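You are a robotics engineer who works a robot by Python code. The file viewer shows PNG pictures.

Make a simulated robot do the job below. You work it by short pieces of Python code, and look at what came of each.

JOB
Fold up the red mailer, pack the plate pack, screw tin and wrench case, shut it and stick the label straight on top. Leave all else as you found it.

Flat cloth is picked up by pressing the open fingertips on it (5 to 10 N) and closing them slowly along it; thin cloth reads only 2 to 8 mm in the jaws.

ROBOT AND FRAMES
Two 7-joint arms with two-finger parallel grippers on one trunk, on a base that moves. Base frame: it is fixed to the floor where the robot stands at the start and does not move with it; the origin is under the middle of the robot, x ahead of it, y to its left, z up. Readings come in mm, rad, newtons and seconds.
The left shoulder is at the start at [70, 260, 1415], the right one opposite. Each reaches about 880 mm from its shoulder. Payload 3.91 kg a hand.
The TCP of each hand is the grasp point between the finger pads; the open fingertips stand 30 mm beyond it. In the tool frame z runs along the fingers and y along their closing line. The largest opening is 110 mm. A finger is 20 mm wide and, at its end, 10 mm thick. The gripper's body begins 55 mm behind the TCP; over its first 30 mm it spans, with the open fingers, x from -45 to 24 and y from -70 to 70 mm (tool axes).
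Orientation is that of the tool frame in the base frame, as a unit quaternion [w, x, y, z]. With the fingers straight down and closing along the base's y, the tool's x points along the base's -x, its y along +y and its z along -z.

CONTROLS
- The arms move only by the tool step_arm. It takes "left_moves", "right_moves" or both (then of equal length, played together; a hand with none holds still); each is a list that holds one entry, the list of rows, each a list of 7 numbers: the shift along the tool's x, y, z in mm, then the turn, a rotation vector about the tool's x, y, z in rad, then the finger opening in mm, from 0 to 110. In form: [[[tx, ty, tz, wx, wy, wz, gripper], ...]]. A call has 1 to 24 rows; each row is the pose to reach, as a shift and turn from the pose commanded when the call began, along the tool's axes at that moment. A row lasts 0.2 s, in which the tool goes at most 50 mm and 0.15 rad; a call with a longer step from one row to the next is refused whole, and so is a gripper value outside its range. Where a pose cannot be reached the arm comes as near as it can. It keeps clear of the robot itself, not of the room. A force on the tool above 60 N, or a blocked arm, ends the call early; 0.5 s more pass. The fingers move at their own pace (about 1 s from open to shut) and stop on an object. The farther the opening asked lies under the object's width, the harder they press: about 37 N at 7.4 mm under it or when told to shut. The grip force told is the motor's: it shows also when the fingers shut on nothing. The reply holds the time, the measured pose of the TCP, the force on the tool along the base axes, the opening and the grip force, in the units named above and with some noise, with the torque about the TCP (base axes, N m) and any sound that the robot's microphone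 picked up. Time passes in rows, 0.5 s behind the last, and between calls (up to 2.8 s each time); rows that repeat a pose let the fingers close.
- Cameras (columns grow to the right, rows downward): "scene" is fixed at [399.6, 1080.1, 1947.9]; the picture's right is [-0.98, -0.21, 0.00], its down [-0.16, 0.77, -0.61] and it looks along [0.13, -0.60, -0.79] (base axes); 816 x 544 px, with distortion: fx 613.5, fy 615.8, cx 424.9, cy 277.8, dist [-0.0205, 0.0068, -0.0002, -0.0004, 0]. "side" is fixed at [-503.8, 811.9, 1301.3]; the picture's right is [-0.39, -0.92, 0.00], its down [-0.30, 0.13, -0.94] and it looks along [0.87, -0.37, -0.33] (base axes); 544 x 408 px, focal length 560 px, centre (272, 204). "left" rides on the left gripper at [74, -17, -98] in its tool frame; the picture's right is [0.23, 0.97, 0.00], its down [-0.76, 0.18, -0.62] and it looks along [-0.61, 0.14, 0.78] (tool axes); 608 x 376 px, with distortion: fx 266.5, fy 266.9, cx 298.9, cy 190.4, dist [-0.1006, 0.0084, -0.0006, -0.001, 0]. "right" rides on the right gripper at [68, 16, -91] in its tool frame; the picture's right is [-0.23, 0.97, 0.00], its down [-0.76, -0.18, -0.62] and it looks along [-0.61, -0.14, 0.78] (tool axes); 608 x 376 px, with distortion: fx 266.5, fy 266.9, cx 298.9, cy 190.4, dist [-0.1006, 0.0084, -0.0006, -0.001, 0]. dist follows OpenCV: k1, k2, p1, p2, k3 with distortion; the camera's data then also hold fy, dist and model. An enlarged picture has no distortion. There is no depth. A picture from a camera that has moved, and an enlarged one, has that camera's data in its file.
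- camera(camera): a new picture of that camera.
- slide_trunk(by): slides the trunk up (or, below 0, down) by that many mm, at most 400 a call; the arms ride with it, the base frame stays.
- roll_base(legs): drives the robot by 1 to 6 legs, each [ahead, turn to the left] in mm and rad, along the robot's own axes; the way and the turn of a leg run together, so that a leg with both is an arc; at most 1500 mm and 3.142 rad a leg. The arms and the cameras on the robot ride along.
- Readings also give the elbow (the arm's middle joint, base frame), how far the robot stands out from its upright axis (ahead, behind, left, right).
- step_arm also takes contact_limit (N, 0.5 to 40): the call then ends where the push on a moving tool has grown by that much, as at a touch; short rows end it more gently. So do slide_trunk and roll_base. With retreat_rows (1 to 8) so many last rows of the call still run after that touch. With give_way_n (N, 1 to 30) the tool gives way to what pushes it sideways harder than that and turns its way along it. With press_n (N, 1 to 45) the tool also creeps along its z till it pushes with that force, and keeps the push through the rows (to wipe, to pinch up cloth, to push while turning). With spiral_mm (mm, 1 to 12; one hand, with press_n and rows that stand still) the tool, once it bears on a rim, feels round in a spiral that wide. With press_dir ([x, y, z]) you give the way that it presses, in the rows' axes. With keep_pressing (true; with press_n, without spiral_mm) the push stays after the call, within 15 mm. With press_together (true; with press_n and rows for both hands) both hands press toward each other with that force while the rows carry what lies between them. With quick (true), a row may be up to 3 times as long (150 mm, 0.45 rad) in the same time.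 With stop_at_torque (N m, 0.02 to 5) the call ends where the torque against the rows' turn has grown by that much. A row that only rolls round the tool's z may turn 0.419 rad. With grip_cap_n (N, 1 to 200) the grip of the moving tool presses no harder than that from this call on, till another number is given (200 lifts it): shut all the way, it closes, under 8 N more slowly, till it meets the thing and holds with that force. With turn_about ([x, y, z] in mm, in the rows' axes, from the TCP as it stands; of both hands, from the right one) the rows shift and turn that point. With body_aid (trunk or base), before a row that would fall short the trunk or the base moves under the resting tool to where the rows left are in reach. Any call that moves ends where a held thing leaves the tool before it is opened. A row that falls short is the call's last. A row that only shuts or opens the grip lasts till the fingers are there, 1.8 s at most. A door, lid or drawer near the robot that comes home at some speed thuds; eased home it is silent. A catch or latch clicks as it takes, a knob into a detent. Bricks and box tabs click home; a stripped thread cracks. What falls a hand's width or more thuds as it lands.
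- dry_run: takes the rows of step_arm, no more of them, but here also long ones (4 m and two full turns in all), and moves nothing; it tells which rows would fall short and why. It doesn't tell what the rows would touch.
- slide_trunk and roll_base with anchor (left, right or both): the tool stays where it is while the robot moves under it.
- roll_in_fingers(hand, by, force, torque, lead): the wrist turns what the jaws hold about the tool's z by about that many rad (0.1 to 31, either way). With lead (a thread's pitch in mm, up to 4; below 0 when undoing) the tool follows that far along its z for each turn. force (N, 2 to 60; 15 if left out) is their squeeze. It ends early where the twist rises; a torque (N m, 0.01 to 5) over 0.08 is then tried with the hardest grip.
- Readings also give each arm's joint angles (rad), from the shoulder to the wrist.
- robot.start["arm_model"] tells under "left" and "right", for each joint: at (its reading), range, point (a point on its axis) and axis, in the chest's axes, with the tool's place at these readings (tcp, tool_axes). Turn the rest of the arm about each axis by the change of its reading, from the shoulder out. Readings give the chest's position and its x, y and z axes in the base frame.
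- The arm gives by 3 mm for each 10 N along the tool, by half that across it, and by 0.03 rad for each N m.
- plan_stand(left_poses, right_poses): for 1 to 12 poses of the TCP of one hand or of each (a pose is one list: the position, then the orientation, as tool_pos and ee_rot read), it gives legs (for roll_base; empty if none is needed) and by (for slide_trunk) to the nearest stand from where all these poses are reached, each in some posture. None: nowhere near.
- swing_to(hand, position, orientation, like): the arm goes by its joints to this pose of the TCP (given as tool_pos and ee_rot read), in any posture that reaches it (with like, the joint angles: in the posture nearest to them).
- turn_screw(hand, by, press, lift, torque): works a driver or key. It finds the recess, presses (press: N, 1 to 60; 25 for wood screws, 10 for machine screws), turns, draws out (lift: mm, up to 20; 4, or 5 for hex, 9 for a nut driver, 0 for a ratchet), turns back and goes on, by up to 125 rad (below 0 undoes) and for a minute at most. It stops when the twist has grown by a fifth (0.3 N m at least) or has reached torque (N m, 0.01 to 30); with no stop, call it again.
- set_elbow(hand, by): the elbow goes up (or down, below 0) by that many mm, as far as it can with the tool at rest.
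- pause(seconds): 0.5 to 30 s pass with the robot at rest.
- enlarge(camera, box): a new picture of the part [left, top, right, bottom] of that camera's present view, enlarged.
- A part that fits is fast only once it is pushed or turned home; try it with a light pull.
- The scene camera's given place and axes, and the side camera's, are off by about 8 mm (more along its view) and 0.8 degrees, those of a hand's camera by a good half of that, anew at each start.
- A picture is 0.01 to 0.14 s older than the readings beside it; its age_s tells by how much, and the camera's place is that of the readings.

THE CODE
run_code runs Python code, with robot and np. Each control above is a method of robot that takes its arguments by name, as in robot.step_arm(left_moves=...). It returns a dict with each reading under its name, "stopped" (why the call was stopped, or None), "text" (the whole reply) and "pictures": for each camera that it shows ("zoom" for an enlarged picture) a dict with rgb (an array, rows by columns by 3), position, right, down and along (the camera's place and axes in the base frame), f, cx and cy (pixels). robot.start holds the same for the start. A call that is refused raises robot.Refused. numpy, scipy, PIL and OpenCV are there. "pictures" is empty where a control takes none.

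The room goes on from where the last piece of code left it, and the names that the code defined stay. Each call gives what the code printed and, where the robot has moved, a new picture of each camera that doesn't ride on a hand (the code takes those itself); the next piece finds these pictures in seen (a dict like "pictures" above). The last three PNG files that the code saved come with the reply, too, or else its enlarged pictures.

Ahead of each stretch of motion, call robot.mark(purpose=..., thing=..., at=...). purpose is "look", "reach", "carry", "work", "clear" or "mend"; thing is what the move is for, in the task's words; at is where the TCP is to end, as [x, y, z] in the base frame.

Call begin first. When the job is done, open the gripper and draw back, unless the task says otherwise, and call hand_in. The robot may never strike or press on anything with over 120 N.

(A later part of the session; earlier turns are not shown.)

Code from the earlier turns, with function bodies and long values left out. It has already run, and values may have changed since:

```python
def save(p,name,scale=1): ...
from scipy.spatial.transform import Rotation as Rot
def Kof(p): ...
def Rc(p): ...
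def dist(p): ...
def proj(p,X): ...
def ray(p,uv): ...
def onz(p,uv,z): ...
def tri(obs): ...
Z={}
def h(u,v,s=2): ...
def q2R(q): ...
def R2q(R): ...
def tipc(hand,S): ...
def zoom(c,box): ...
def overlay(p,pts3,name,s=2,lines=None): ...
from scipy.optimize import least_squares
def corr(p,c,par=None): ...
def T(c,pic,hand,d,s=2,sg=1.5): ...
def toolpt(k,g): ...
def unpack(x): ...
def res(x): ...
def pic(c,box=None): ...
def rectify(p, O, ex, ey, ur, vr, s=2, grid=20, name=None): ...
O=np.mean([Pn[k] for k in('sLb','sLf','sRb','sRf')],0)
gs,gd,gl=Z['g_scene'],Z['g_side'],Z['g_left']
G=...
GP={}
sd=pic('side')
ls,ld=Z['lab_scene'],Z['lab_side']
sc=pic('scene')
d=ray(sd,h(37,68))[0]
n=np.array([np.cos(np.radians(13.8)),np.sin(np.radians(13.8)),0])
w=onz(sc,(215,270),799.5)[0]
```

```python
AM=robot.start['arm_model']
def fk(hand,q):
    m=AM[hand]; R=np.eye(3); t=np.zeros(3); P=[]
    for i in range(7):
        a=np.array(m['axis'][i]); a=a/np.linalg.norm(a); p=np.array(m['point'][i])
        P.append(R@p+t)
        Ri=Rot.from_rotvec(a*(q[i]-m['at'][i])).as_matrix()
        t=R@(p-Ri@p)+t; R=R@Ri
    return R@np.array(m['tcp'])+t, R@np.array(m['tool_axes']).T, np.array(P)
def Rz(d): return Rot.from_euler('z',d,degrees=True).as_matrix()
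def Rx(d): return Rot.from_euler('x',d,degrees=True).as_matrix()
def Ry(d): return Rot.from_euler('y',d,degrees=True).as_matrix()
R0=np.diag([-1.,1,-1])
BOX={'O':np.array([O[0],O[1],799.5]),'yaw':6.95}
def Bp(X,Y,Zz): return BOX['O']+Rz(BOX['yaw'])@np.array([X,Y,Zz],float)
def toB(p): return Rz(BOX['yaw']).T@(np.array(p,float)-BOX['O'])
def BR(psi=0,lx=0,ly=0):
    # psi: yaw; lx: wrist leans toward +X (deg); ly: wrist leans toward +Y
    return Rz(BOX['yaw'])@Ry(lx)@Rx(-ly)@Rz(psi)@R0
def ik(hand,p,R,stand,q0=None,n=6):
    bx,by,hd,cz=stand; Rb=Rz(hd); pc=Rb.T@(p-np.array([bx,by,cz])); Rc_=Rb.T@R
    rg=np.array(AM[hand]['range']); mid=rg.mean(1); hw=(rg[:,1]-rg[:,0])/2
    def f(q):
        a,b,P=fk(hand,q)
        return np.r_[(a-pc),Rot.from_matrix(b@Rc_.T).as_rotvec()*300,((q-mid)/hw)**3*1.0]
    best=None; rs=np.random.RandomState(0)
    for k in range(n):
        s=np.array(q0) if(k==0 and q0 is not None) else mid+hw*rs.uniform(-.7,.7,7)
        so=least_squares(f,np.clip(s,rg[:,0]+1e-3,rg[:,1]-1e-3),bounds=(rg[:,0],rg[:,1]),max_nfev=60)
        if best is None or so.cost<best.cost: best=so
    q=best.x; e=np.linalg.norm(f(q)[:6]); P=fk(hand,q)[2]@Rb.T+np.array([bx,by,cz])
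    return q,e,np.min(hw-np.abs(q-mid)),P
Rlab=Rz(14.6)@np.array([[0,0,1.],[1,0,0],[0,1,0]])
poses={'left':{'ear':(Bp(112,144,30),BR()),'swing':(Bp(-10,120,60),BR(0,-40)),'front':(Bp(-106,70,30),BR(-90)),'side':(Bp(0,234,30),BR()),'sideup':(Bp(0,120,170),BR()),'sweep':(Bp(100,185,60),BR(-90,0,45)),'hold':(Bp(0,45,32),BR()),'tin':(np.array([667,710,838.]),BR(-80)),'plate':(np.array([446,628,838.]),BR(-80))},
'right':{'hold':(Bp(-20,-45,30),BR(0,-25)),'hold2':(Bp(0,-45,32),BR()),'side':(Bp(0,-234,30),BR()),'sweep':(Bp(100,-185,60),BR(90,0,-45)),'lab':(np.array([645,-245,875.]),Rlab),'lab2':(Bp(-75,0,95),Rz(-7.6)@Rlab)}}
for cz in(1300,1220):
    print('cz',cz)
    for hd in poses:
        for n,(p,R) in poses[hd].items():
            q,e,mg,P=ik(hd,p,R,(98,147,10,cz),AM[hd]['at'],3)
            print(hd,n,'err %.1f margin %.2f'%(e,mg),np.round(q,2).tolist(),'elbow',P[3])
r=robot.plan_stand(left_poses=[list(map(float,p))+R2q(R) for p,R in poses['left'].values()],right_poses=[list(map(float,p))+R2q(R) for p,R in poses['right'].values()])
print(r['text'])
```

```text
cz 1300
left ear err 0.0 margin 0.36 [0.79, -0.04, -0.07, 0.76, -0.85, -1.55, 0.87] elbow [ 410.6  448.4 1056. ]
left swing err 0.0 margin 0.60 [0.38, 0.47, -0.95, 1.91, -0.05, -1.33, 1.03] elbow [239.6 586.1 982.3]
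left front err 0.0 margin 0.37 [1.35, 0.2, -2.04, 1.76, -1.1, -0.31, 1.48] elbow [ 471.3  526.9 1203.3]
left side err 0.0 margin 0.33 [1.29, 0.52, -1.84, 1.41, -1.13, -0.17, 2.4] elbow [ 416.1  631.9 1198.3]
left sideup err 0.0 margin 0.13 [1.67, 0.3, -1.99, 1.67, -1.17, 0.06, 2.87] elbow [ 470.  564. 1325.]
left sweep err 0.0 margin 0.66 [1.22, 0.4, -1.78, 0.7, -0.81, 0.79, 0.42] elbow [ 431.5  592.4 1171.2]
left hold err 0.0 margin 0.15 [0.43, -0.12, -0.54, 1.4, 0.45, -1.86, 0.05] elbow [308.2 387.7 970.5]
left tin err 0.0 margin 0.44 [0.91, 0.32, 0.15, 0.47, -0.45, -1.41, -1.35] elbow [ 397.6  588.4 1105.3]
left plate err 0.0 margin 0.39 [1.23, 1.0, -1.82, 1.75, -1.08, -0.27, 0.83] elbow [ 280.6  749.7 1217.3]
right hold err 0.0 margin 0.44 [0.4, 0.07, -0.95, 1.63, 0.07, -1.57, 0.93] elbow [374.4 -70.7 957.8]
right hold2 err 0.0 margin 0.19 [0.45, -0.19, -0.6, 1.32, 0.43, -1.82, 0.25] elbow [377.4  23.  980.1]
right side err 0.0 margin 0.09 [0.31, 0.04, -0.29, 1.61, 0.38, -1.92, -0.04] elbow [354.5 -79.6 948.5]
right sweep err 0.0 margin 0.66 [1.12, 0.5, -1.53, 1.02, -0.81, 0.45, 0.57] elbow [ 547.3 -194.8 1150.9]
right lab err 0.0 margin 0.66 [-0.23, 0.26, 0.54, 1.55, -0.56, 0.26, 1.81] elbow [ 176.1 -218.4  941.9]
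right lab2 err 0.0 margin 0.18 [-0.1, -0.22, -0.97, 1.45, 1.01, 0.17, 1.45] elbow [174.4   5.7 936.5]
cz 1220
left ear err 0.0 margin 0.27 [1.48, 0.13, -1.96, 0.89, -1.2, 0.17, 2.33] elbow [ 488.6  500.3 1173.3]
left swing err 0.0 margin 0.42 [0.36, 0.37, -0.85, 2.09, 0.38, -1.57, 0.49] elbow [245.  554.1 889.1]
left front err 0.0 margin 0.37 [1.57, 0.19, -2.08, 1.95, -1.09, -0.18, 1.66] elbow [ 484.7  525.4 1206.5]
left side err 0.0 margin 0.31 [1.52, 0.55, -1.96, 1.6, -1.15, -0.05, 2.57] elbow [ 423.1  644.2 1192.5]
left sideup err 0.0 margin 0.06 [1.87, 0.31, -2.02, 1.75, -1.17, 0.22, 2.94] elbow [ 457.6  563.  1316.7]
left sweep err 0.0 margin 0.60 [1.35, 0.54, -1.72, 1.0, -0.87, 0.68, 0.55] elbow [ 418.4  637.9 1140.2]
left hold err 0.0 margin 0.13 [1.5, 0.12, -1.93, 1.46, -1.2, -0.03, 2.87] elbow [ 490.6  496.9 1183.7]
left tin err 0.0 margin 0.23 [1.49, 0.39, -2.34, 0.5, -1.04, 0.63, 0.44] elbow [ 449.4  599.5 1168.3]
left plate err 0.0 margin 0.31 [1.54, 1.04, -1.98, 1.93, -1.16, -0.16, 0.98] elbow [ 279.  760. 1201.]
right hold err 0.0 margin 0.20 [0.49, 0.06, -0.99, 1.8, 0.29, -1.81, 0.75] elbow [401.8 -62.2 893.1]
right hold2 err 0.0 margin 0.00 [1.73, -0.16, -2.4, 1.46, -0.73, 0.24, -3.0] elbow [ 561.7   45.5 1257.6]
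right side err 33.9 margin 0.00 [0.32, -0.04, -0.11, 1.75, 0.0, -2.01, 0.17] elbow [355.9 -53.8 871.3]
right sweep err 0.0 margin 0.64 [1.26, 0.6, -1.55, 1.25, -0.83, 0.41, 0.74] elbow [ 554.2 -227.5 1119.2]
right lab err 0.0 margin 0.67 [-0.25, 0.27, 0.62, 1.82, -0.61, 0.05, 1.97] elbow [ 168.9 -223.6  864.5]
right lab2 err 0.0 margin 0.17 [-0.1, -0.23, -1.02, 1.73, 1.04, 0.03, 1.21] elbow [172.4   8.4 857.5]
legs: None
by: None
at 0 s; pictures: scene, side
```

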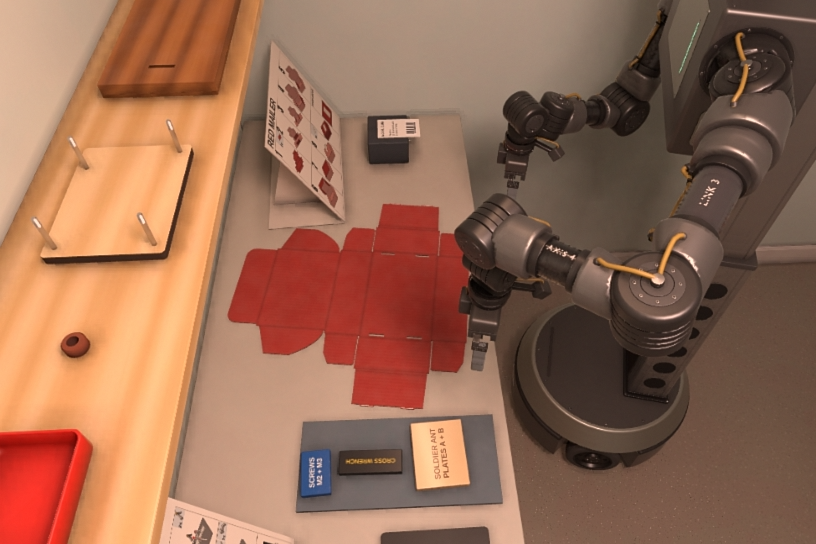

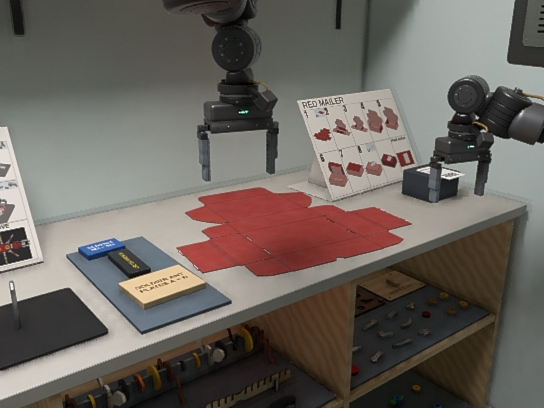

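```python
poses['right']['sideup']=(Bp(0,-120,170),BR())
poses['right']['roll']=(Bp(0,-85,170),BR())
poses['left']['roll']=(Bp(0,85,170),BR())
for st in[(98,147,10,1360),(98,147,10,1415),(90,190,8,1360)]:
    print(st)
    for hd in poses:
        for n,(p,R) in poses[hd].items():
            q,e,mg,P=ik(hd,p,R,st,AM[hd]['at'],1)
            print(' ',hd,n,'err %.1f margin %.2f'%(e,mg),np.round(q,2).tolist(),'elbow',P[3])
fl=lambda hd,ks:[list(map(float,poses[hd][k][0]))+R2q(poses[hd][k][1]) for k in ks]
print(robot.plan_stand(left_poses=fl('left',['ear','swing','front','side','sideup','sweep','hold']),right_poses=fl('right',['hold','hold2','side','sweep','sideup']))['text'])
```

```text
(98, 147, 10, 1360)
  left ear err 0.0 margin 0.03 [1.21, -0.12, -2.53, 0.37, -0.76, 0.6, 2.46] elbow [ 467.7  411.7 1204. ]
  left swing err 0.0 margin 0.76 [0.58, 0.53, -1.34, 1.75, -0.01, -1.17, 1.35] elbow [ 282.4  612.1 1078.2]
  left front err 0.0 margin 0.37 [1.17, 0.21, -1.96, 1.57, -1.09, -0.4, 1.29] elbow [ 448.1  525.8 1201.1]
  left side err 0.0 margin 0.36 [1.11, 0.48, -1.7, 1.21, -1.11, -0.26, 2.22] elbow [ 404.2  613.7 1202.5]
  left sideup err 0.0 margin 0.22 [1.51, 0.3, -1.95, 1.56, -1.17, -0.05, 2.78] elbow [ 470.5  561.3 1328.1]
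  left sweep err 0.0 margin 0.43 [1.14, 0.28, -2.07, 0.47, -0.42, 1.0, 0.66] elbow [ 433.5  549.6 1190.5]
  left hold err 0.0 margin 0.26 [1.09, 0.07, -1.66, 1.02, -1.2, -0.34, 2.43] elbow [ 453.2  470.  1183.4]
  left tin err 21.7 margin 0.00 [1.18, 0.29, -2.57, 0.24, -0.59, 0.78, 0.74] elbow [ 429.8  562.8 1194.8]
  left plate err 0.0 margin 0.44 [1.0, 0.94, -1.64, 1.59, -1.03, -0.33, 0.68] elbow [ 275.  735. 1225.]
  left roll err 0.0 margin 0.17 [1.51, 0.22, -1.94, 1.52, -1.19, -0.04, 2.83] elbow [ 481.2  532.  1325.5]
  right hold err 0.0 margin 0.51 [0.46, 0.1, -1.02, 1.45, -0.36, -1.38, 1.43] elbow [ 396.1  -78.5 1028.5]
  right hold2 err 0.0 margin 0.20 [0.49, -0.2, -0.33, 1.05, -0.8, -1.59, 1.23] elbow [ 395.    19.8 1048.7]
  right side err 0.0 margin 0.28 [0.28, -0.0, -0.26, 1.44, 0.46, -1.73, -0.15] elbow [ 342.8  -65.1 1005. ]
  right sweep err 0.0 margin 0.38 [0.74, -0.01, 0.78, 0.5, -1.08, -1.37, -1.0] elbow [ 483.8  -67.4 1096.6]
  right lab err 0.0 margin 0.68 [-0.18, 0.27, 0.49, 1.3, -0.56, 0.42, 1.69] elbow [ 196.5 -218.1 1000.3]
  right lab2 err 0.0 margin 0.14 [-0.08, -0.27, -0.89, 1.18, 0.99, 0.32, 1.63] elbow [ 180.5   21.8 1000.9]
  right sideup err 22.4 margin 0.00 [0.4, -0.15, -0.33, 1.63, 0.0, -2.01, 0.41] elbow [ 370.2   -3.8 1027.8]
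  right roll err 16.3 margin 0.00 [0.43, -0.19, -0.39, 1.57, 0.0, -2.01, 0.48] elbow [ 375.6   14.6 1036.2]
(98, 147, 10, 1415)
  left ear err 6.9 margin 0.15 [0.88, -0.13, -0.11, 0.18, -0.0, -1.06, 0.11] elbow [ 434.1  417.2 1199.5]
  left swing err 0.0 margin 0.88 [0.53, 0.48, -1.4, 1.57, 0.16, -1.03, 1.24] elbow [ 275.3  591.  1115.9]
  left front err 0.0 margin 0.39 [0.98, 0.22, -1.81, 1.37, -1.08, -0.49, 1.05] elbow [ 416.2  519.5 1199.5]
  left side err 0.0 margin 0.39 [0.94, 0.41, -1.49, 0.97, -1.08, -0.36, 1.96] elbow [ 388.3  585.6 1205.5]
  left sideup err 0.0 margin 0.29 [1.36, 0.29, -1.89, 1.43, -1.17, -0.15, 2.67] elbow [ 463.9  555.4 1329.6]
  left sweep err 15.9 margin 0.15 [0.98, 0.17, -2.25, 0.18, -0.0, 1.13, 0.98] elbow [ 412.   509.  1189.2]
  left hold err 0.0 margin 0.34 [0.94, 0.01, -1.49, 0.75, -1.12, -0.46, 2.12] elbow [ 429.7  441.5 1194.7]
  left tin err 42.7 margin 0.00 [1.08, 0.28, -2.57, 0.21, -0.47, 0.73, 0.82] elbow [ 414.5  557.8 1220.2]
  left plate err 0.0 margin 0.45 [0.75, 0.87, -1.37, 1.39, -1.02, -0.4, 0.47] elbow [ 260.4  712.  1223.7]
  left roll err 0.0 margin 0.28 [1.36, 0.21, -1.88, 1.39, -1.19, -0.14, 2.71] elbow [ 473.8  526.1 1326.6]
  right hold err 0.0 margin 0.49 [0.49, 0.09, -1.16, 1.26, -0.22, -1.21, 1.41] elbow [ 399.8  -71.2 1086.1]
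  right hold2 err 0.0 margin 0.26 [0.58, -0.14, -0.54, 0.8, -0.74, -1.3, 1.31] elbow [ 421.8   10.5 1117.5]
  right side err 0.0 margin 0.43 [0.33, 0.03, -0.06, 1.19, -0.77, -1.5, 0.86] elbow [ 364.1  -81.5 1067.5]
  right sweep err 0.0 margin 0.36 [0.74, -0.04, 0.85, 0.4, -0.49, -1.32, -1.62] elbow [ 481.1  -58.3 1150.1]
  right lab err 0.0 margin 0.71 [-0.09, 0.31, 0.42, 0.99, -0.59, 0.61, 1.56] elbow [ 231.6 -221.9 1056.8]
  right lab2 err 0.0 margin 0.03 [-0.06, -0.37, -0.68, 0.87, 0.89, 0.57, 1.73] elbow [ 189.5   56.2 1068.5]
  right sideup err 0.0 margin 0.05 [0.41, -0.06, -0.53, 1.53, 0.42, -1.95, 0.17] elbow [ 377.5  -28.1 1080.4]
  right roll err 0.0 margin 0.08 [0.44, -0.11, -0.58, 1.47, 0.44, -1.93, 0.21] elbow [ 382.    -6.9 1087.8]
(90, 190, 8, 1360)
  left ear err 0.1 margin 0.02 [1.21, -0.16, -2.54, 0.37, -0.77, 0.6, 2.53] elbow [ 467.8  428.3 1203.8]
  left swing err 0.0 margin 0.77 [0.7, 0.48, -1.5, 1.73, -0.1, -1.24, 1.59] elbow [ 327.5  633.7 1093.5]
  left front err 0.0 margin 0.36 [1.16, 0.14, -1.96, 1.53, -1.11, -0.38, 1.36] elbow [ 459.5  528.4 1199.4]
  left side err 0.0 margin 0.34 [1.11, 0.44, -1.7, 1.24, -1.12, -0.29, 2.32] elbow [ 417.7  634.  1199. ]
  left sideup err 0.0 margin 0.15 [1.51, 0.24, -1.94, 1.54, -1.19, -0.05, 2.86] elbow [ 483.6  570.6 1325.4]
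  left sweep err 0.0 margin 0.51 [1.12, 0.3, -1.88, 0.55, -0.61, 0.84, 0.52] elbow [ 438.3  584.8 1191.6]
  left hold err 0.0 margin 0.24 [1.07, 0.01, -1.61, 0.94, -1.23, -0.37, 2.43] elbow [ 455.4  475.1 1177.5]
  left tin err 7.2 margin 0.00 [1.18, 0.26, -2.57, 0.25, -0.62, 0.78, 0.78] elbow [ 439.4  584.7 1193.7]
  left plate err 0.0 margin 0.44 [1.02, 0.92, -1.7, 1.67, -1.02, -0.38, 0.82] elbow [ 296.8  765.8 1223.9]
  left roll err 0.0 margin 0.11 [1.5, 0.16, -1.93, 1.49, -1.2, -0.04, 2.89] elbow [ 491.6  539.5 1322.3]
  right hold err 0.0 margin 0.56 [0.45, 0.16, -0.97, 1.49, -0.45, -1.35, 1.43] elbow [ 377.5  -68.2 1027. ]
  right hold2 err 0.0 margin 0.22 [0.42, -0.18, -0.3, 1.17, -0.54, -1.64, 0.9] elbow [ 362.8   42.3 1034.4]
  right side err 0.0 margin 0.29 [0.3, 0.01, -0.2, 1.41, 0.46, -1.72, -0.25] elbow [ 334.5  -35.6 1007.5]
  right sweep err 0.0 margin 0.41 [0.78, 0.02, 0.84, 0.44, -0.93, -1.43, -1.2] elbow [ 477.7  -48.3 1106.3]
  right lab err 0.0 margin 0.75 [-0.1, 0.35, 0.49, 1.16, -0.63, 0.47, 1.67] elbow [ 208.8 -202.  1008.8]
  right lab2 err 0.0 margin 0.24 [-0.1, -0.17, -0.9, 1.3, 0.94, 0.27, 1.63] elbow [166.1  25.  990.7]
  right sideup err 23.9 margin 0.00 [0.4, -0.12, -0.28, 1.64, 0.0, -2.01, 0.32] elbow [ 358.    19.2 1025.8]
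  right roll err 19.0 margin 0.00 [0.42, -0.16, -0.34, 1.6, 0.0, -2.01, 0.39] elbow [ 362.6   36.1 1032.4]
legs: [[0.0, 1.107], [167.7, 0.0], [0.0, -1.107]]
by: -300.0
at 0 s; pictures: scene, side
```

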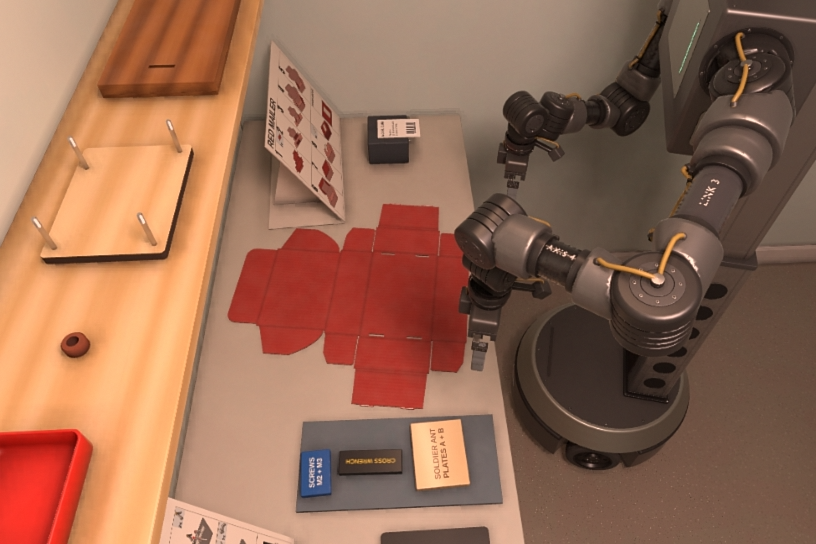

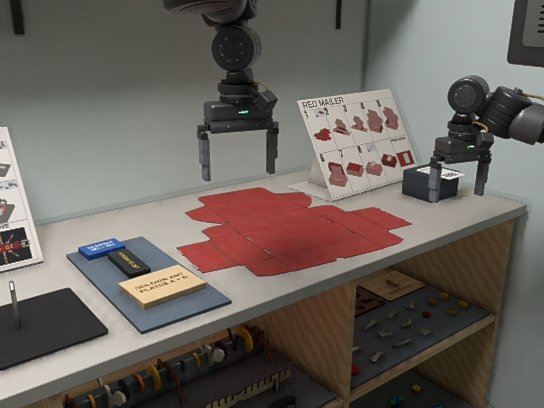

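```python
S=dict(robot.start); CMD={}
def upd(r,show=True):
    global S
    for k,v in r.items():
        if k not in('pictures',): S[k]=v
    if show:
        print('t',r.get('t'),'stopped:',r.get('stopped'))
        for hd in('left','right'):
            if hd+'_tool_pos' in r:
                R=q2R(r[hd+'_ee_rot']); tip=np.array(r[hd+'_tool_pos'])+30*R[:,2]
                print(' ',hd,'B tcp',toB(r[hd+'_tool_pos']),'tip',toB(tip),'F',Rz(BOX['yaw']).T@np.array(r[hd+'_force']),'gap',r[hd+'_finger_gap'],r[hd+'_grasp_force'],'q',np.round(r[hd+'_joint angles'],2).tolist())
        known=('t:','left_','right_','trunk travel','robot x','stands out','chest ')
        ex=[l for l in r['text'].split('\n') if not l.startswith(known)]
        if ex: print('  >>',' | '.join(ex))
    return r
robot.mark(purpose='reach',thing='red mailer',at=[477,218,873])
r=upd(robot.roll_base(legs=[[0,0.978],[177,0],[0,-0.808]]))
print(r['text'])
r=upd(robot.slide_trunk(by=-85))
print(r['robot x, y, heading'],r['chest position'])
```

```text
t 7.1 stopped: None
  left B tcp [-128.6  443.   255.5] tip [-128.5  443.   225.5] F [ 0.7  0.8 -0.2] gap 109.9 0.1 q [1.06, 1.25, -1.25, 1.88, -1.46, -0.2, 2.16]
  right B tcp [-130.4  -44.6  157.2] tip [-130.5  -44.6  127.2] F [-0.2  0.  -0.4] gap 110.1 0.1 q [0.25, -0.08, -0.85, 1.74, 0.35, -1.99, 0.53]
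t: 7.1
left_tool_pos: [422.6, 686.9, 1055.0]
left_ee_rot: [0.001, -0.075, 0.997, -0.001]
left_force: [0.6, 0.9, -0.2]
left_ft_torque: [-0.02, -0.01, 0.0]
left_finger_gap: 109.9
left_grasp_force: 0.1
left_joint angles: [1.063, 1.248, -1.251, 1.876, -1.459, -0.195, 2.162]
left_elbow: [208.7, 777.5, 1348.9]
right_tool_pos: [479.8, 202.6, 956.7]
right_ee_rot: [-0.001, -0.074, 0.997, 0.0]
right_force: [-0.2, 0.0, -0.4]
right_ft_torque: [-0.01, 0.01, -0.03]
right_finger_gap: 110.1
right_grasp_force: 0.1
right_joint angles: [0.248, -0.075, -0.853, 1.745, 0.346, -1.986, 0.529]
right_elbow: [309.8, -39.2, 1056.2]
trunk travel left (down, up): [-926.0, 14.0]
robot x, y, heading: [98.1, 145.0, 0.153]
stands out: [467.0, 284.0, 684.0, 323.0]
chest position: [98.2, 143.4, 1415.1]
chest axes: [[0.9891, 0.1474, 0.0002], [-0.1474, 0.9891, -0.0008], [-0.0003, 0.0008, 1.0]]
t 8.7 stopped: None
  left B tcp [-128.8  443.1  170.1] tip [-128.7  443.   140.1] F [-0.4  0.   0.4] gap 109.9 0.1 q [1.06, 1.25, -1.25, 1.87, -1.46, -0.2, 2.16]
  right B tcp [-130.4  -44.1   72.9] tip [-130.5  -44.1   42.9] F [ 0.2 -0.1 -0.6] gap 110.1 0.1 q [0.25, -0.08, -0.85, 1.74, 0.35, -1.98, 0.53]
[98.1, 145.0, 0.153] [97.2, 142.4, 1333.1]
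at 9 s; pictures: scene, side
```

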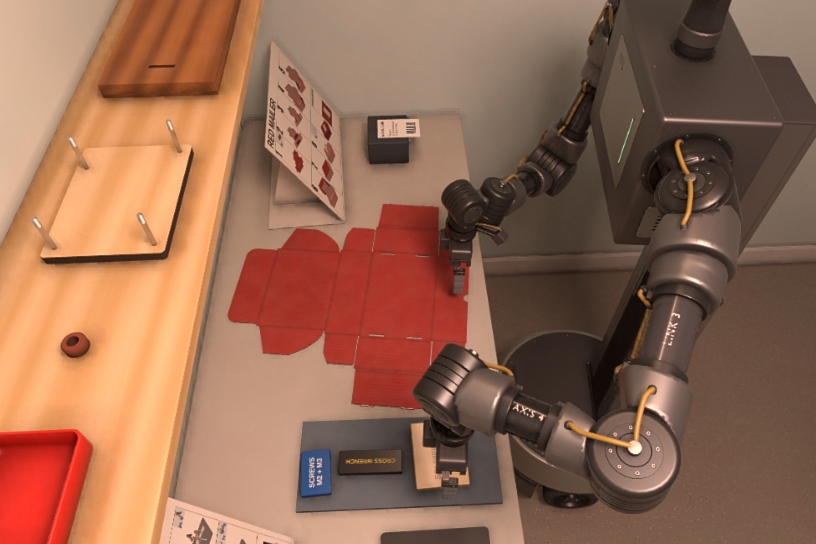

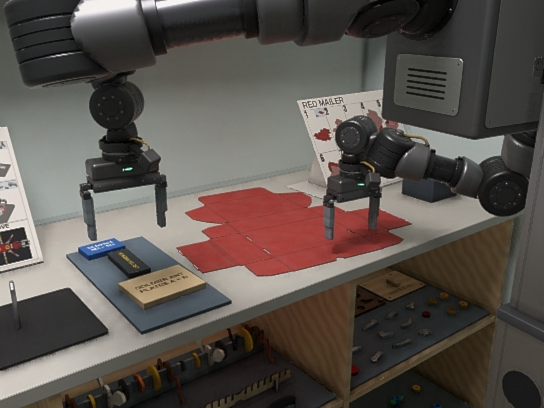

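```python
from scipy.spatial.transform import Slerp
from scipy.interpolate import PchipInterpolator
def meas(hd): return np.array(S[hd+'_tool_pos'],float),q2R(S[hd+'_ee_rot'])
GAP={'left':110.,'right':110.}
def base(hd): return CMD.get(hd) or meas(hd)
def W(tip,R,gap=None,off=(0,0,30)):
    # waypoint from a tool point (off) at box coords tip
    return (Bp(*tip)-R@np.array(off,float),R,gap)
def track(hd,wps,v,w):
    p0,Rr=base(hd); P=[p0];Rs=[Rr];Gs=[GAP[hd]]
    for p,R,g in wps: P.append(np.array(p,float));Rs.append(R);Gs.append(Gs[-1] if g is None else g)
    d=[max(np.linalg.norm(P[i+1]-P[i])/v,Rot.from_matrix(Rs[i+1]@Rs[i].T).magnitude()/w,0.02) for i in range(len(P)-1)]
    return np.array(P),Rs,Gs,np.r_[0,np.cumsum(d)]
def sample(tr,n,ease=True,smooth=True):
    P,Rs,Gs,s=tr; u=np.arange(1,n+1)/n
    if ease: u=0.55*u+0.45*(u*u*(3-2*u))
    u=np.clip(u*s[-1],0,s[-1])
    pp=PchipInterpolator(s,P)(u) if smooth and len(s)>2 else np.stack([np.interp(u,s,P[:,k]) for k in range(3)],1)
    RR=Slerp(s,Rot.from_matrix(np.array(Rs)))(u).as_matrix()
    gg=[Gs[min(max(np.searchsorted(s,x-1e-9),1),len(s)-1)] for x in u]
    return list(zip(pp,RR,gg))
def torows(hd,poses):
    p0,Rr=base(hd)
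    return [[*map(float,Rr.T@(p-p0)),*map(float,Rot.from_matrix(Rr.T@R).as_rotvec()),float(g)] for p,R,g in poses]
def okrows(poses,hd):
    pr=[base(hd)+(0,)]+list(poses)
    return all(np.linalg.norm(a[0]-b[0])<49 and Rot.from_matrix(a[1]@b[1].T).magnitude()<0.147 for a,b in zip(pr[:-1],pr[1:]))
def plan(left=None,right=None,v=38,w=0.115,ease=True,smooth=True,n=None):
    tr={hd:track(hd,wp,v,w) for hd,wp in(('left',left),('right',right)) if wp}
    n=n or max(1,int(np.ceil(max(t[3][-1] for t in tr.values()))))
    while True:
        ps={hd:sample(t,n,ease,smooth) for hd,t in tr.items()}
        if all(okrows(ps[hd],hd) for hd in ps): return ps
        n+=1
def dry(ps):
    k=len(next(iter(ps.values()))); idx=list(range(k)) if k<=24 else [int(round(i)) for i in np.linspace(0,k-1,24)]
    r=robot.dry_run(**{hd+'_moves':[torows(hd,[p[i] for i in idx])] for hd,p in ps.items()}); print('dry(%d rows):'%k,r['text']); return r
def run(ps,hold=0,show=True,keep=False,**kw):
    ps={hd:list(p)+[p[-1]]*hold for hd,p in ps.items()}
    k=len(next(iter(ps.values())))
    for a in range(0,k,24):
        part={hd:p[a:a+24] for hd,p in ps.items()}
        r=robot.step_arm(**{hd+'_moves':[torows(hd,p)] for hd,p in part.items()},**kw)
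        upd(r,show and (a+24>=k or r['stopped']))
        for hd,p in part.items():
            GAP[hd]=p[-1][2]
            if (keep or a+24<k) and not r['stopped'] and 'press_n' not in kw: CMD[hd]=(p[-1][0],p[-1][1])
            else: CMD.pop(hd,None)
        if r['stopped']: break
    return r
def mark(purpose,thing,p): robot.mark(purpose=purpose,thing=thing,at=[float(round(x)) for x in p])
RH=BR(0,-20); LE=BR(0,0,3)
PADP=lambda g:(0,g/2,30)   # lower edge of +y pad
PADM=lambda g:(0,-g/2,30)
ps=plan(left=[W((20,290,90),LE,75,PADP(75)),W((112,199,12),LE,75,PADP(75))],right=[W((-60,-45,35),BR(0,-12),80),W((-20,-45,12),RH,80,(10,0,30))])
dry(ps)
```

```text
dry(11 rows): every row is in reach
at 9 s; pictures: scene, side
```

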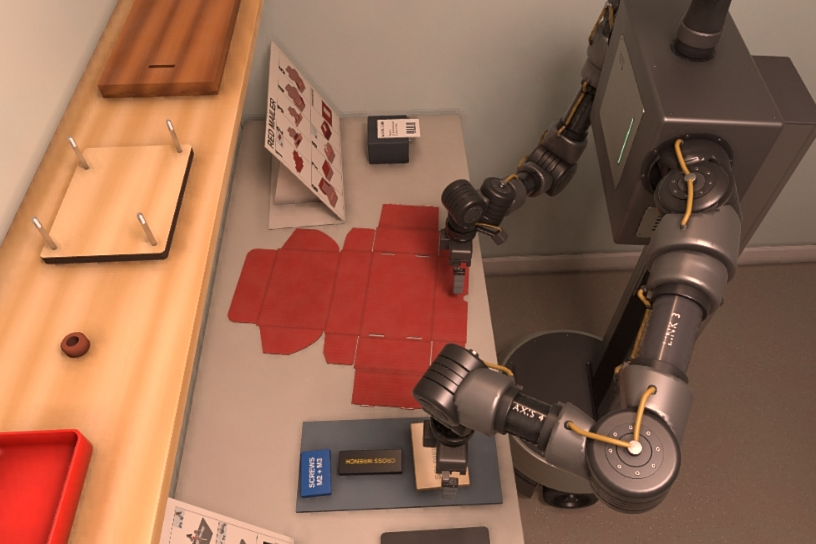

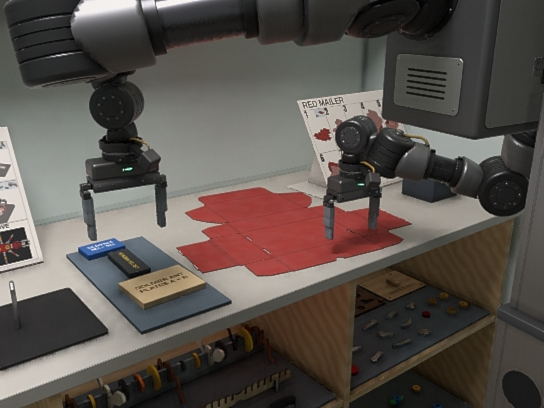

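```python
mark('reach','red mailer',ps['left'][-1][0])
r=run(ps); print(r['chest position'],r['pictures'].keys())
ANG=dict(F=0,B=0,lid=0,tuck=0,wL=0,wR=0,eFL=0,eFR=0,eBL=0,eBR=0,oL=0,oR=0,sL=0,sR=0,iL=0,iR=0)
def panels(A,z=1.0):
    out={}
    def hinge(T,p,ax,a):
        R=Rot.from_rotvec(np.array(ax,float)*np.radians(a)).as_matrix(); p=np.array(p,float)
        M=np.eye(4);M[:3,:3]=R;M[:3,3]=p-R@p; return T@M
    def add(n,T,xy):
        P=np.array([[x,y,z,1] for x,y in list(xy)+[xy[0]]],float)@T.T
        out[n]=np.array([Bp(*q[:3]) for q in P])
    I=np.eye(4); add('bot',I,[(-79,-123),(79,-123),(79,123),(-79,123)])
    TF=hinge(I,(-79,0,z),(0,1,0),A['F']); add('F',TF,[(-79,-120.5),(-156.5,-120.5),(-156.5,120.5),(-79,120.5)])
    TB=hinge(I,(79,0,z),(0,-1,0),A['B']); add('B',TB,[(79,-120.5),(158,-120.5),(158,120.5),(79,120.5)])
    TL=hinge(TB,(158,0,z),(0,-1,0),A['lid']); add('lid',TL,[(158,-113),(312,-113),(312,113),(158,113)])
    TT=hinge(TL,(312,0,z),(0,-1,0),A['tuck']); add('tuck',TT,[(312,-108),(363,-108),(378,-102),(384,-87),(384,87),(378,102),(363,108),(312,108)])
    for s,n in((1,'L'),(-1,'R')):
        add('w'+n,hinge(TL,(0,113*s,z),(s,0,0),A['w'+n]),[(160,113*s),(164,130*s),(177,148*s),(198,165*s),(225,181*s),(280.5,181*s),(305,113*s)])
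        for sx,m,T in((-1,'F',TF),(1,'B',TB)):
            add('e'+m+n,hinge(T,(0,120*s,z),(s,0,0),A['e'+m+n]),[(82*sx,120*s),(82*sx,190*s),(86*sx,194*s),(139*sx,194*s),(151.5*sx,170*s),(155*sx,120*s)])
        To=hinge(I,(0,123*s,z),(s,0,0),A['o'+n]); add('o'+n,To,[(-80,123*s),(-80,201.5*s),(80,201.5*s),(80,123*s)])
        Ts=hinge(To,(0,201.5*s,z),(s,0,0),A['s'+n]); Ti=hinge(Ts,(0,207.5*s,z),(s,0,0),A['i'+n])
        add('i'+n,Ti,[(-76,207.5*s),(-73,283.3*s),(73,283.3*s),(76,207.5*s)])
    return out
def show(c,name,box=None,A=None,s=2,pts3={}):
    p=pic(c,box); overlay(p,pts3,name,s,lines=list(panels(A).values()) if A else None); return p
pl=show('left','a.png',A=ANG,pts3=tipc('left',S)); pr=show('right','b.png',A=ANG,pts3=tipc('right',S))
```

```text
t 11.4 stopped: None
  left B tcp [113.8 157.3  44.8] tip [113.6 155.9  14.8] F [ 0.1 -0.1  1.1] gap 74.7 0.1 q [1.25, 0.1, -1.85, 0.53, -1.12, 0.14, 2.04]
  right B tcp [-19.7 -48.5  42.9] tip [ -9.5 -48.4  14.7] F [ 0.1 -0.7 -0.5] gap 79.8 0.1 q [0.37, -0.03, -0.91, 1.51, 0.34, -1.55, 0.6]
  >> left joints allow a turn about the tool's z of: [5.585, -1.396] | right joints allow a turn about the tool's z of: [1.571, -6.283]
[98.9, 141.9, 1331.4] dict_keys([])
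at 11 s; pictures: scene, side, a.png, b.png
```

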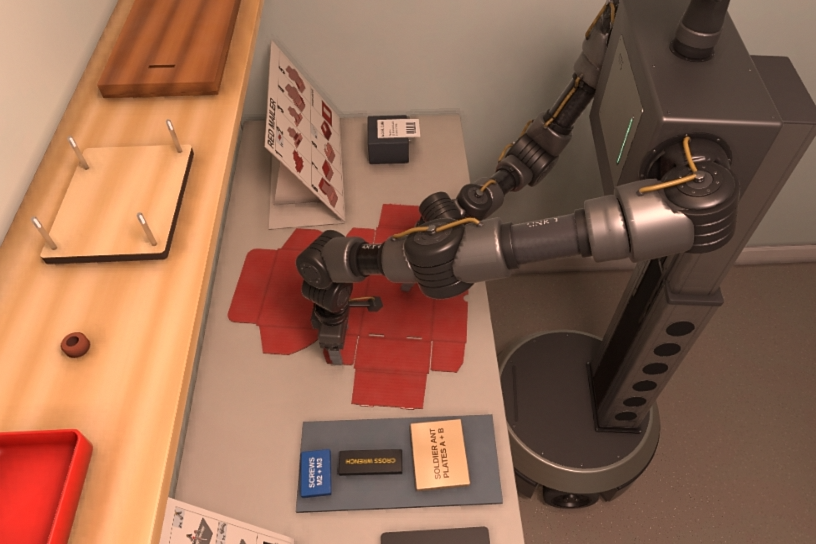

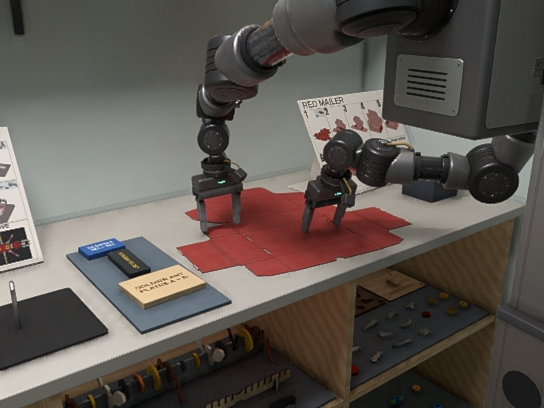

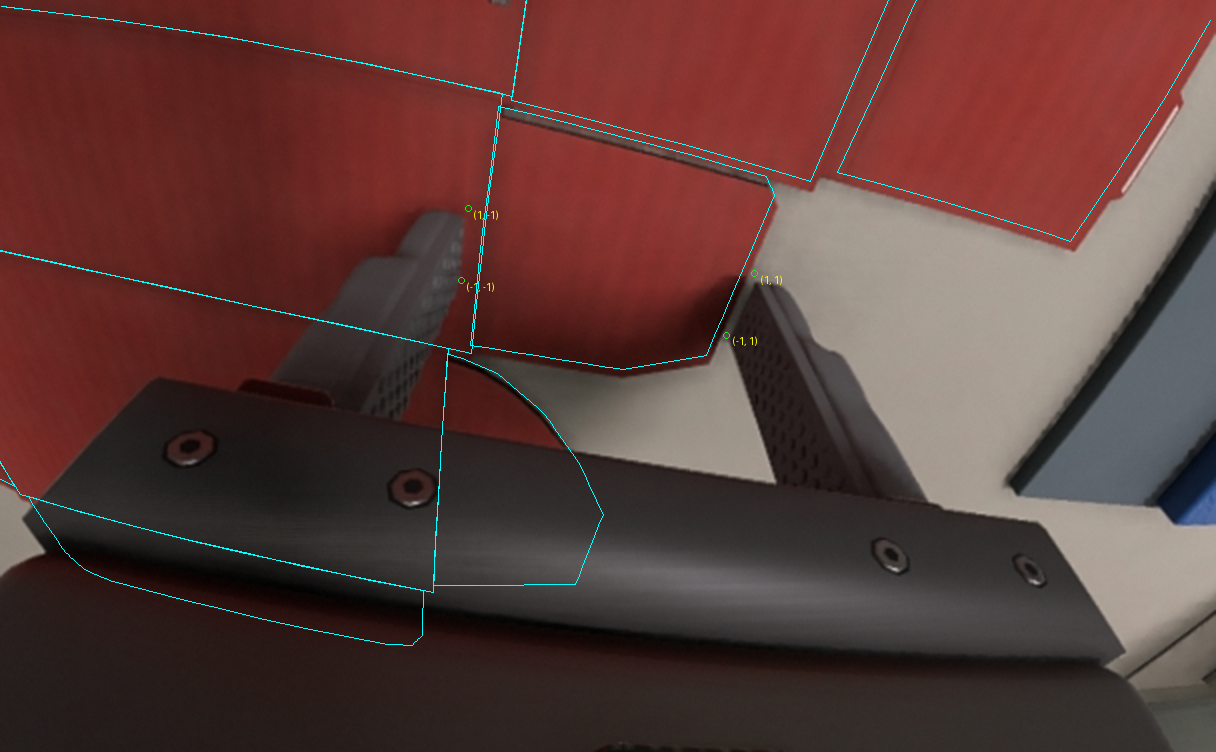

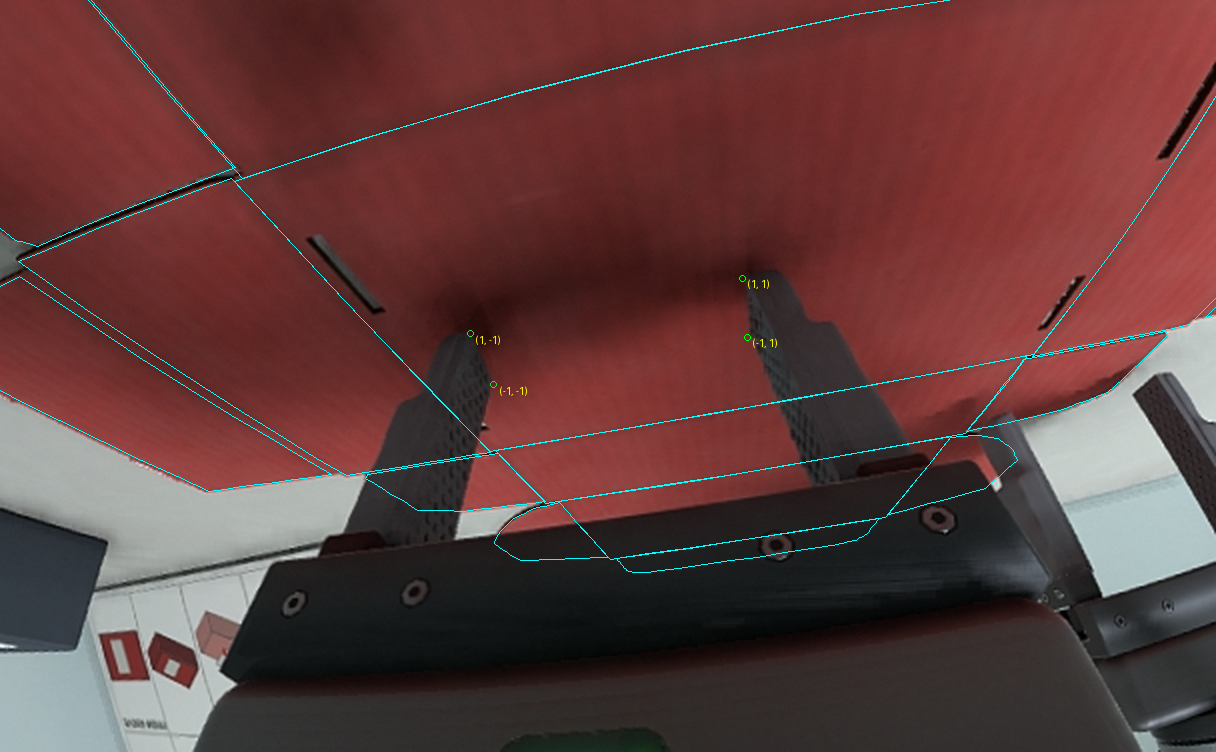

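```python
r=robot.camera(camera='left'); print(r.keys(), r['text'])
def handpose(hd):
    # TCP pose from the hand camera's stated place (no motion, no time)
    p=robot.camera(camera=hd)['pictures'][hd]
    p0=robot.start['pictures'][hd]; T0=q2R(robot.start[hd+'_ee_rot']); t0=np.array(robot.start[hd+'_tool_pos'])
    R=Rc(p).T@Rc(p0)@T0
    return p['position']-R@(T0.T@(p0['position']-t0)),R
for hd in('left','right'):
    p,R=handpose(hd); print(hd,toB(p),toB(S[hd+'_tool_pos']),toB(ps[hd][-1][0]),np.degrees(Rot.from_matrix(R@ps[hd][-1][1].T).as_rotvec()))
print(S['robot x, y, heading'],S['chest axes'])
```

```text
dict_keys(['stopped', 'text', 'taken', 'pictures']) taken
left [115.  157.4  45.3] [113.8 157.3  44.8] [112.  163.1  43.9] [ 0.3  0.3 -0. ]
right [-20.4 -47.5  41.8] [-19.7 -48.5  42.9] [-20.9 -45.   43.6] [ 0.  -0.  -0.1]
[98.1, 145.0, 0.153] [[0.989, 0.1482, -0.0003], [-0.1482, 0.989, 0.0009], [0.0004, -0.0008, 1.0]]
at 11 s; pictures: none, as the robot has not moved
```

```python
def tdir(hd,dB): return [float(x) for x in base(hd)[1].T@(Rz(BOX['yaw'])@np.array(dB,float))]
ps=plan(right=[W((-20,-46,5),RH,80,(10,0,30))],v=5,ease=False)
mark('work','red mailer',ps['right'][-1][0])
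r=run(ps,hold=4,press_n=22,press_dir=tdir('right',(0,0,-1)),keep_pressing=True)
def tp(hd,off):
    p,R=meas(hd); return toB(p+R@np.array(off,float))
print(tp('right',(10,0,30)),tp('left',PADP(75)),r['right_ft_torque'])
```

```text
t 12.7 stopped: None
  left B tcp [112.4 158.2  45.1] tip [112.4 156.8  15.1] F [ 0.5  1.1 -0.3] gap 74.7 0.0 q [1.25, 0.1, -1.85, 0.54, -1.12, 0.14, 2.05]
  right B tcp [-18.8 -46.9  34.6] tip [ -8.3 -46.9   6.5] F [ 0.4 -7.7 20.9] gap 79.9 0.6 q [0.37, -0.03, -0.92, 1.48, 0.34, -1.52, 0.61]
  >> right joints allow a turn about the tool's z of: [1.047, -6.283]
[-17.6 -46.8   3. ] [112.3 194.3  13.4] [-0.19, -0.07, 0.03]
at 13 s; pictures: scene, side
```

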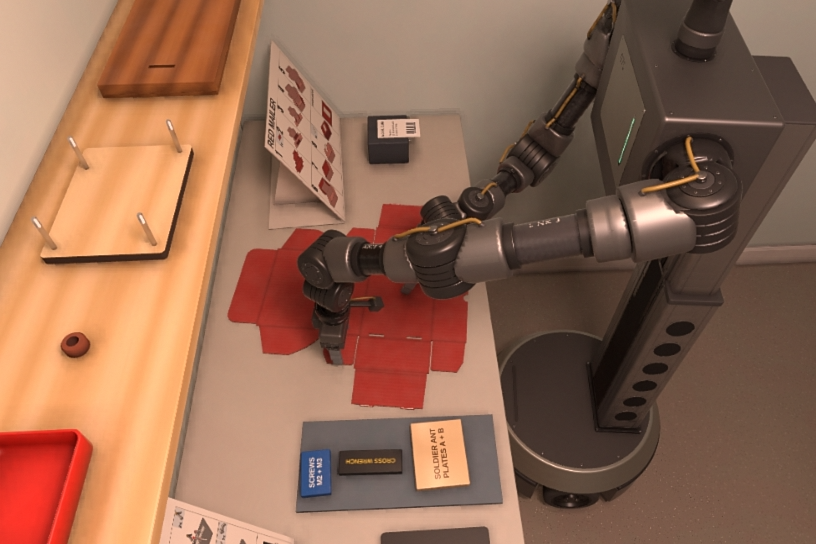

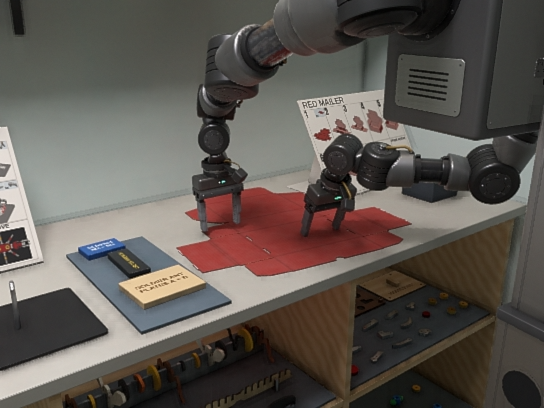

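```python
ps=plan(left=[W((112,199,7),LE,75,PADP(75)),W((112,199.5,-2),LE,75,PADP(75))],v=2.2,ease=False)
mark('reach','red mailer',ps['left'][-1][0])
r=run(ps,contact_limit=2.5)
print(tp('left',PADP(75)),tp('left',PADM(75)),r['left_ft_torque'])
```

```text
t 14.9 stopped: stopped in row 8 (left hand): the force on the tool changed by as much as was asked; the commanded pose now lies on the row's line, as far along as the tool got
  left B tcp [110.4 165.9  32.8] tip [110.5 164.3   2.8] F [0.5 0.1 0. ] gap 74.7 0.0 q [1.23, 0.1, -1.86, 0.51, -1.09, 0.15, 2.02]
  right B tcp [-18.8 -46.9  34.6] tip [ -8.3 -46.9   6.5] F [ 1.6 -8.6 20.9] gap 79.9 0.6 q [0.37, -0.03, -0.92, 1.48, 0.34, -1.52, 0.6]
  >> left joints allow a turn about the tool's z of: [5.585, -1.396] | stopped in row 8 (left hand): the force on the tool changed by as much as was asked; the commanded pose now lies on the row's line, as far along as the tool got
[110.6 201.7   0.9] [110.5 126.9   4.8] [-0.01, 0.0, 0.01]
at 15 s; pictures: scene, side
```

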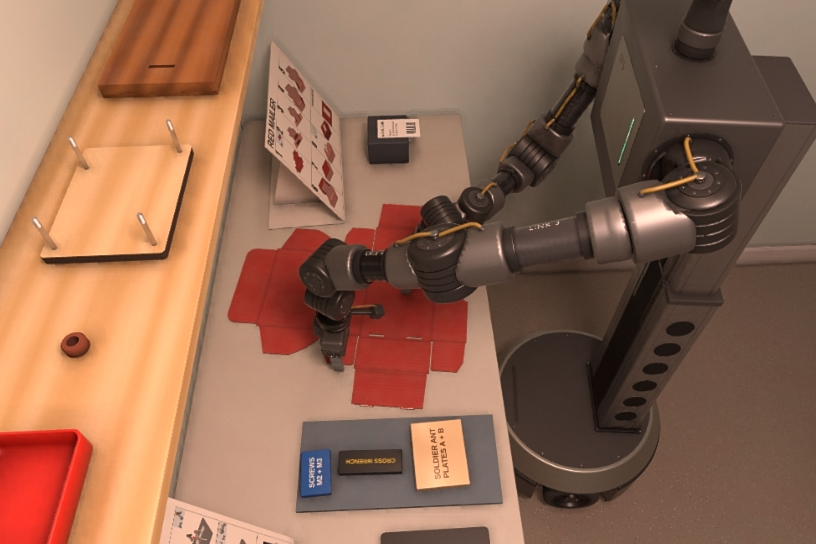

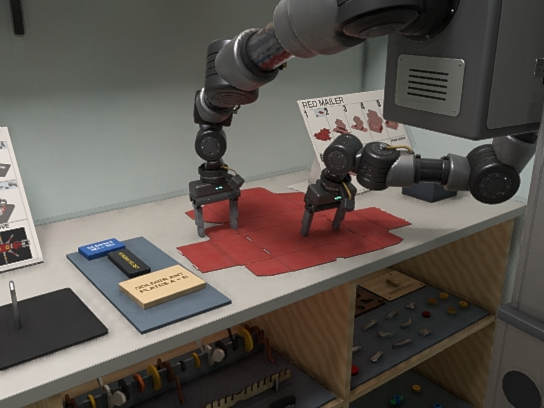

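```python
def rel(hd,dB,R=None,gap=None):
    p,R_=base(hd); return (p+Rz(BOX['yaw'])@np.array(dB,float),R_ if R is None else R,gap)
ps=plan(left=[rel('left',(0,-4,0))],v=2,ease=False)
mark('work','red mailer',ps['left'][-1][0])
r=run(ps,hold=4,press_n=5,press_dir=tdir('left',(0,-1,0)),keep_pressing=True)
print(tp('left',PADP(75)),tp('left',PADM(75)),r['left_ft_torque'])
p=show('left','a.png',[300,90,440,200])
```

```text
t 16.5 stopped: None
  left B tcp [109.9 160.1  33.3] tip [110.  158.7   3.3] F [ 1.4  5.1 -0.5] gap 75.6 2.4 q [1.23, 0.09, -1.86, 0.5, -1.1, 0.14, 2.03]
  right B tcp [-18.8 -46.8  34.6] tip [ -8.2 -46.8   6.5] F [ 1.4 -9.2 21. ] gap 79.8 0.4 q [0.36, -0.03, -0.92, 1.49, 0.34, -1.52, 0.6]
  >> left joints allow a turn about the tool's z of: [5.585, -1.396]
[110.  196.2   1.6] [109.9 121.2   5.1] [0.14, 0.0, -0.08]
at 17 s; pictures: scene, side, a.png
```

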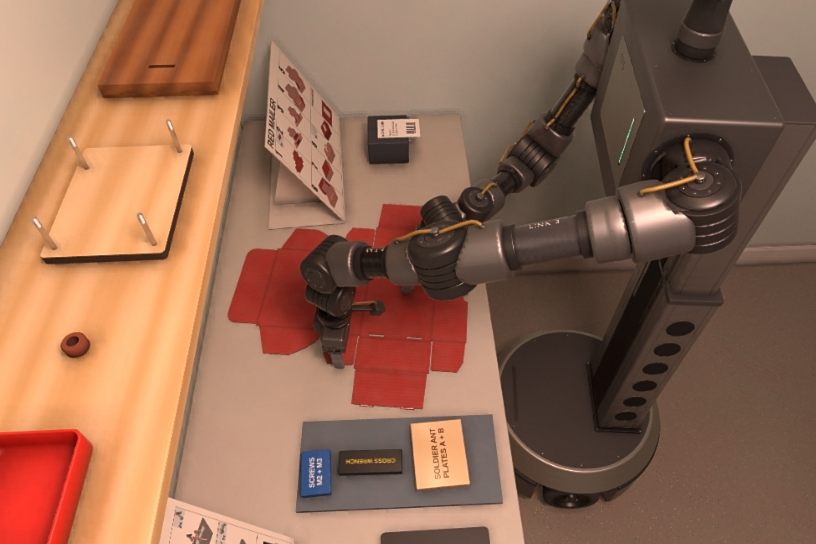

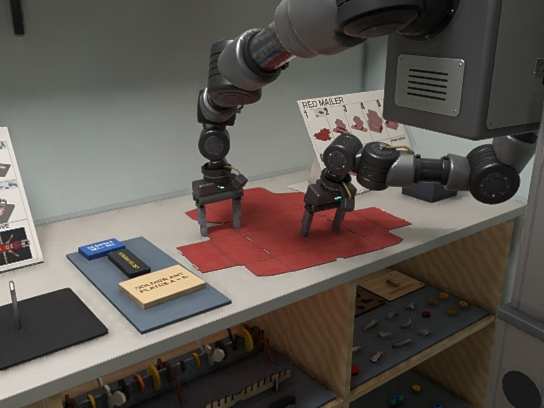

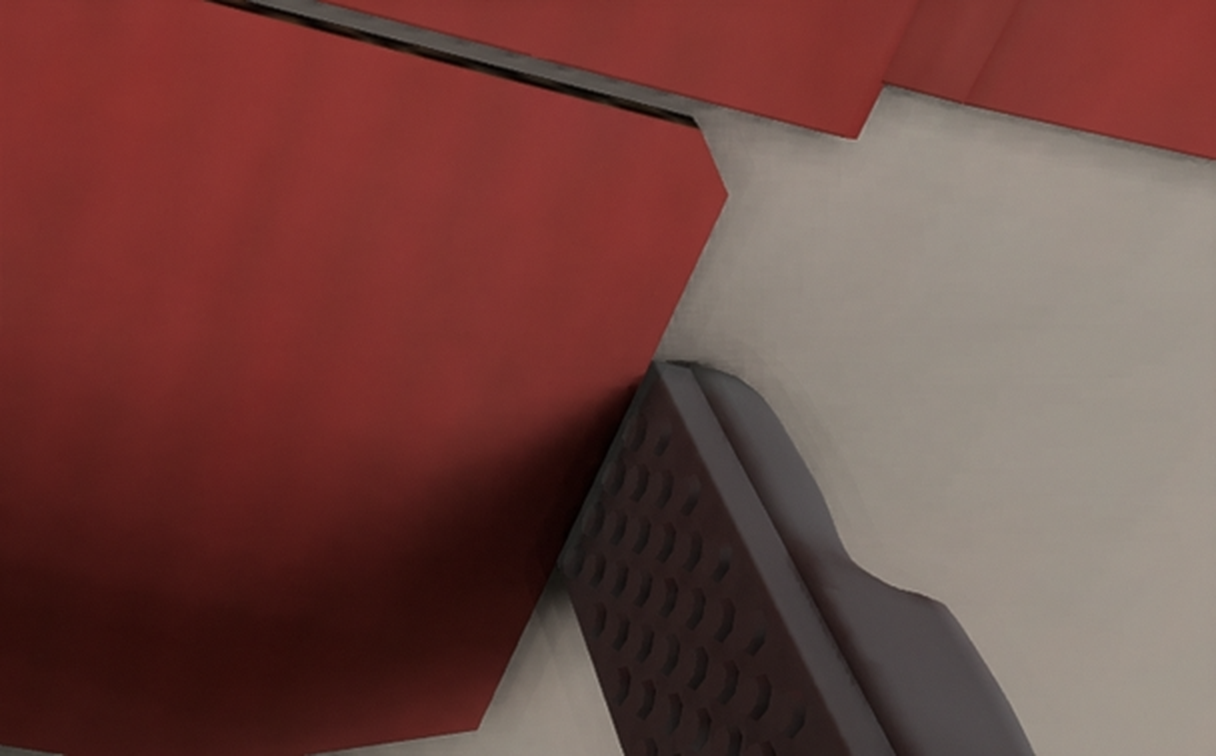

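```python
def arc_rel(hd,L,inward,phis,phi0=0):
    p,R=base(hd); inward=Rz(BOX['yaw'])@np.array(inward,float); f0=np.radians(phi0)
    return [(p+inward*L*(np.cos(f0)-np.cos(f))+np.array([0,0,L*(np.sin(f)-np.sin(f0))]),R,GAP[hd]) for f in np.radians(phis)]
ps={'left':arc_rel('left',74,(0,-1,0),[1,3,6,9.5,13,17,21,25,29,33,37,40])}
mark('work','red mailer',ps['left'][-1][0])
r=run(ps,press_n=5,press_dir=tdir('left',(0,-1,0)))
print(tp('left',PADP(75)),r['left_ft_torque'])
p=show('left','a.png'); p=show('side','b.png',[160,160,340,295])
```

```text
t 19.4 stopped: None
  left B tcp [110.4 131.8  81. ] tip [110.5 130.3  51. ] F [-0.  -0.9 -0.2] gap 74.9 0.1 q [1.3, 0.14, -1.75, 0.71, -1.2, 0.03, 2.13]
  right B tcp [-18.8 -46.7  34.6] tip [ -8.2 -46.7   6.5] F [ 1.4 -8.6 21. ] gap 79.8 0.0 q [0.37, -0.03, -0.92, 1.48, 0.34, -1.52, 0.61]
  >> left joints allow a turn about the tool's z of: [5.76, -1.222]
[110.5 167.7  49.1] [0.06, 0.01, 0.02]
at 19 s; pictures: scene, side, a.png, b.png
```

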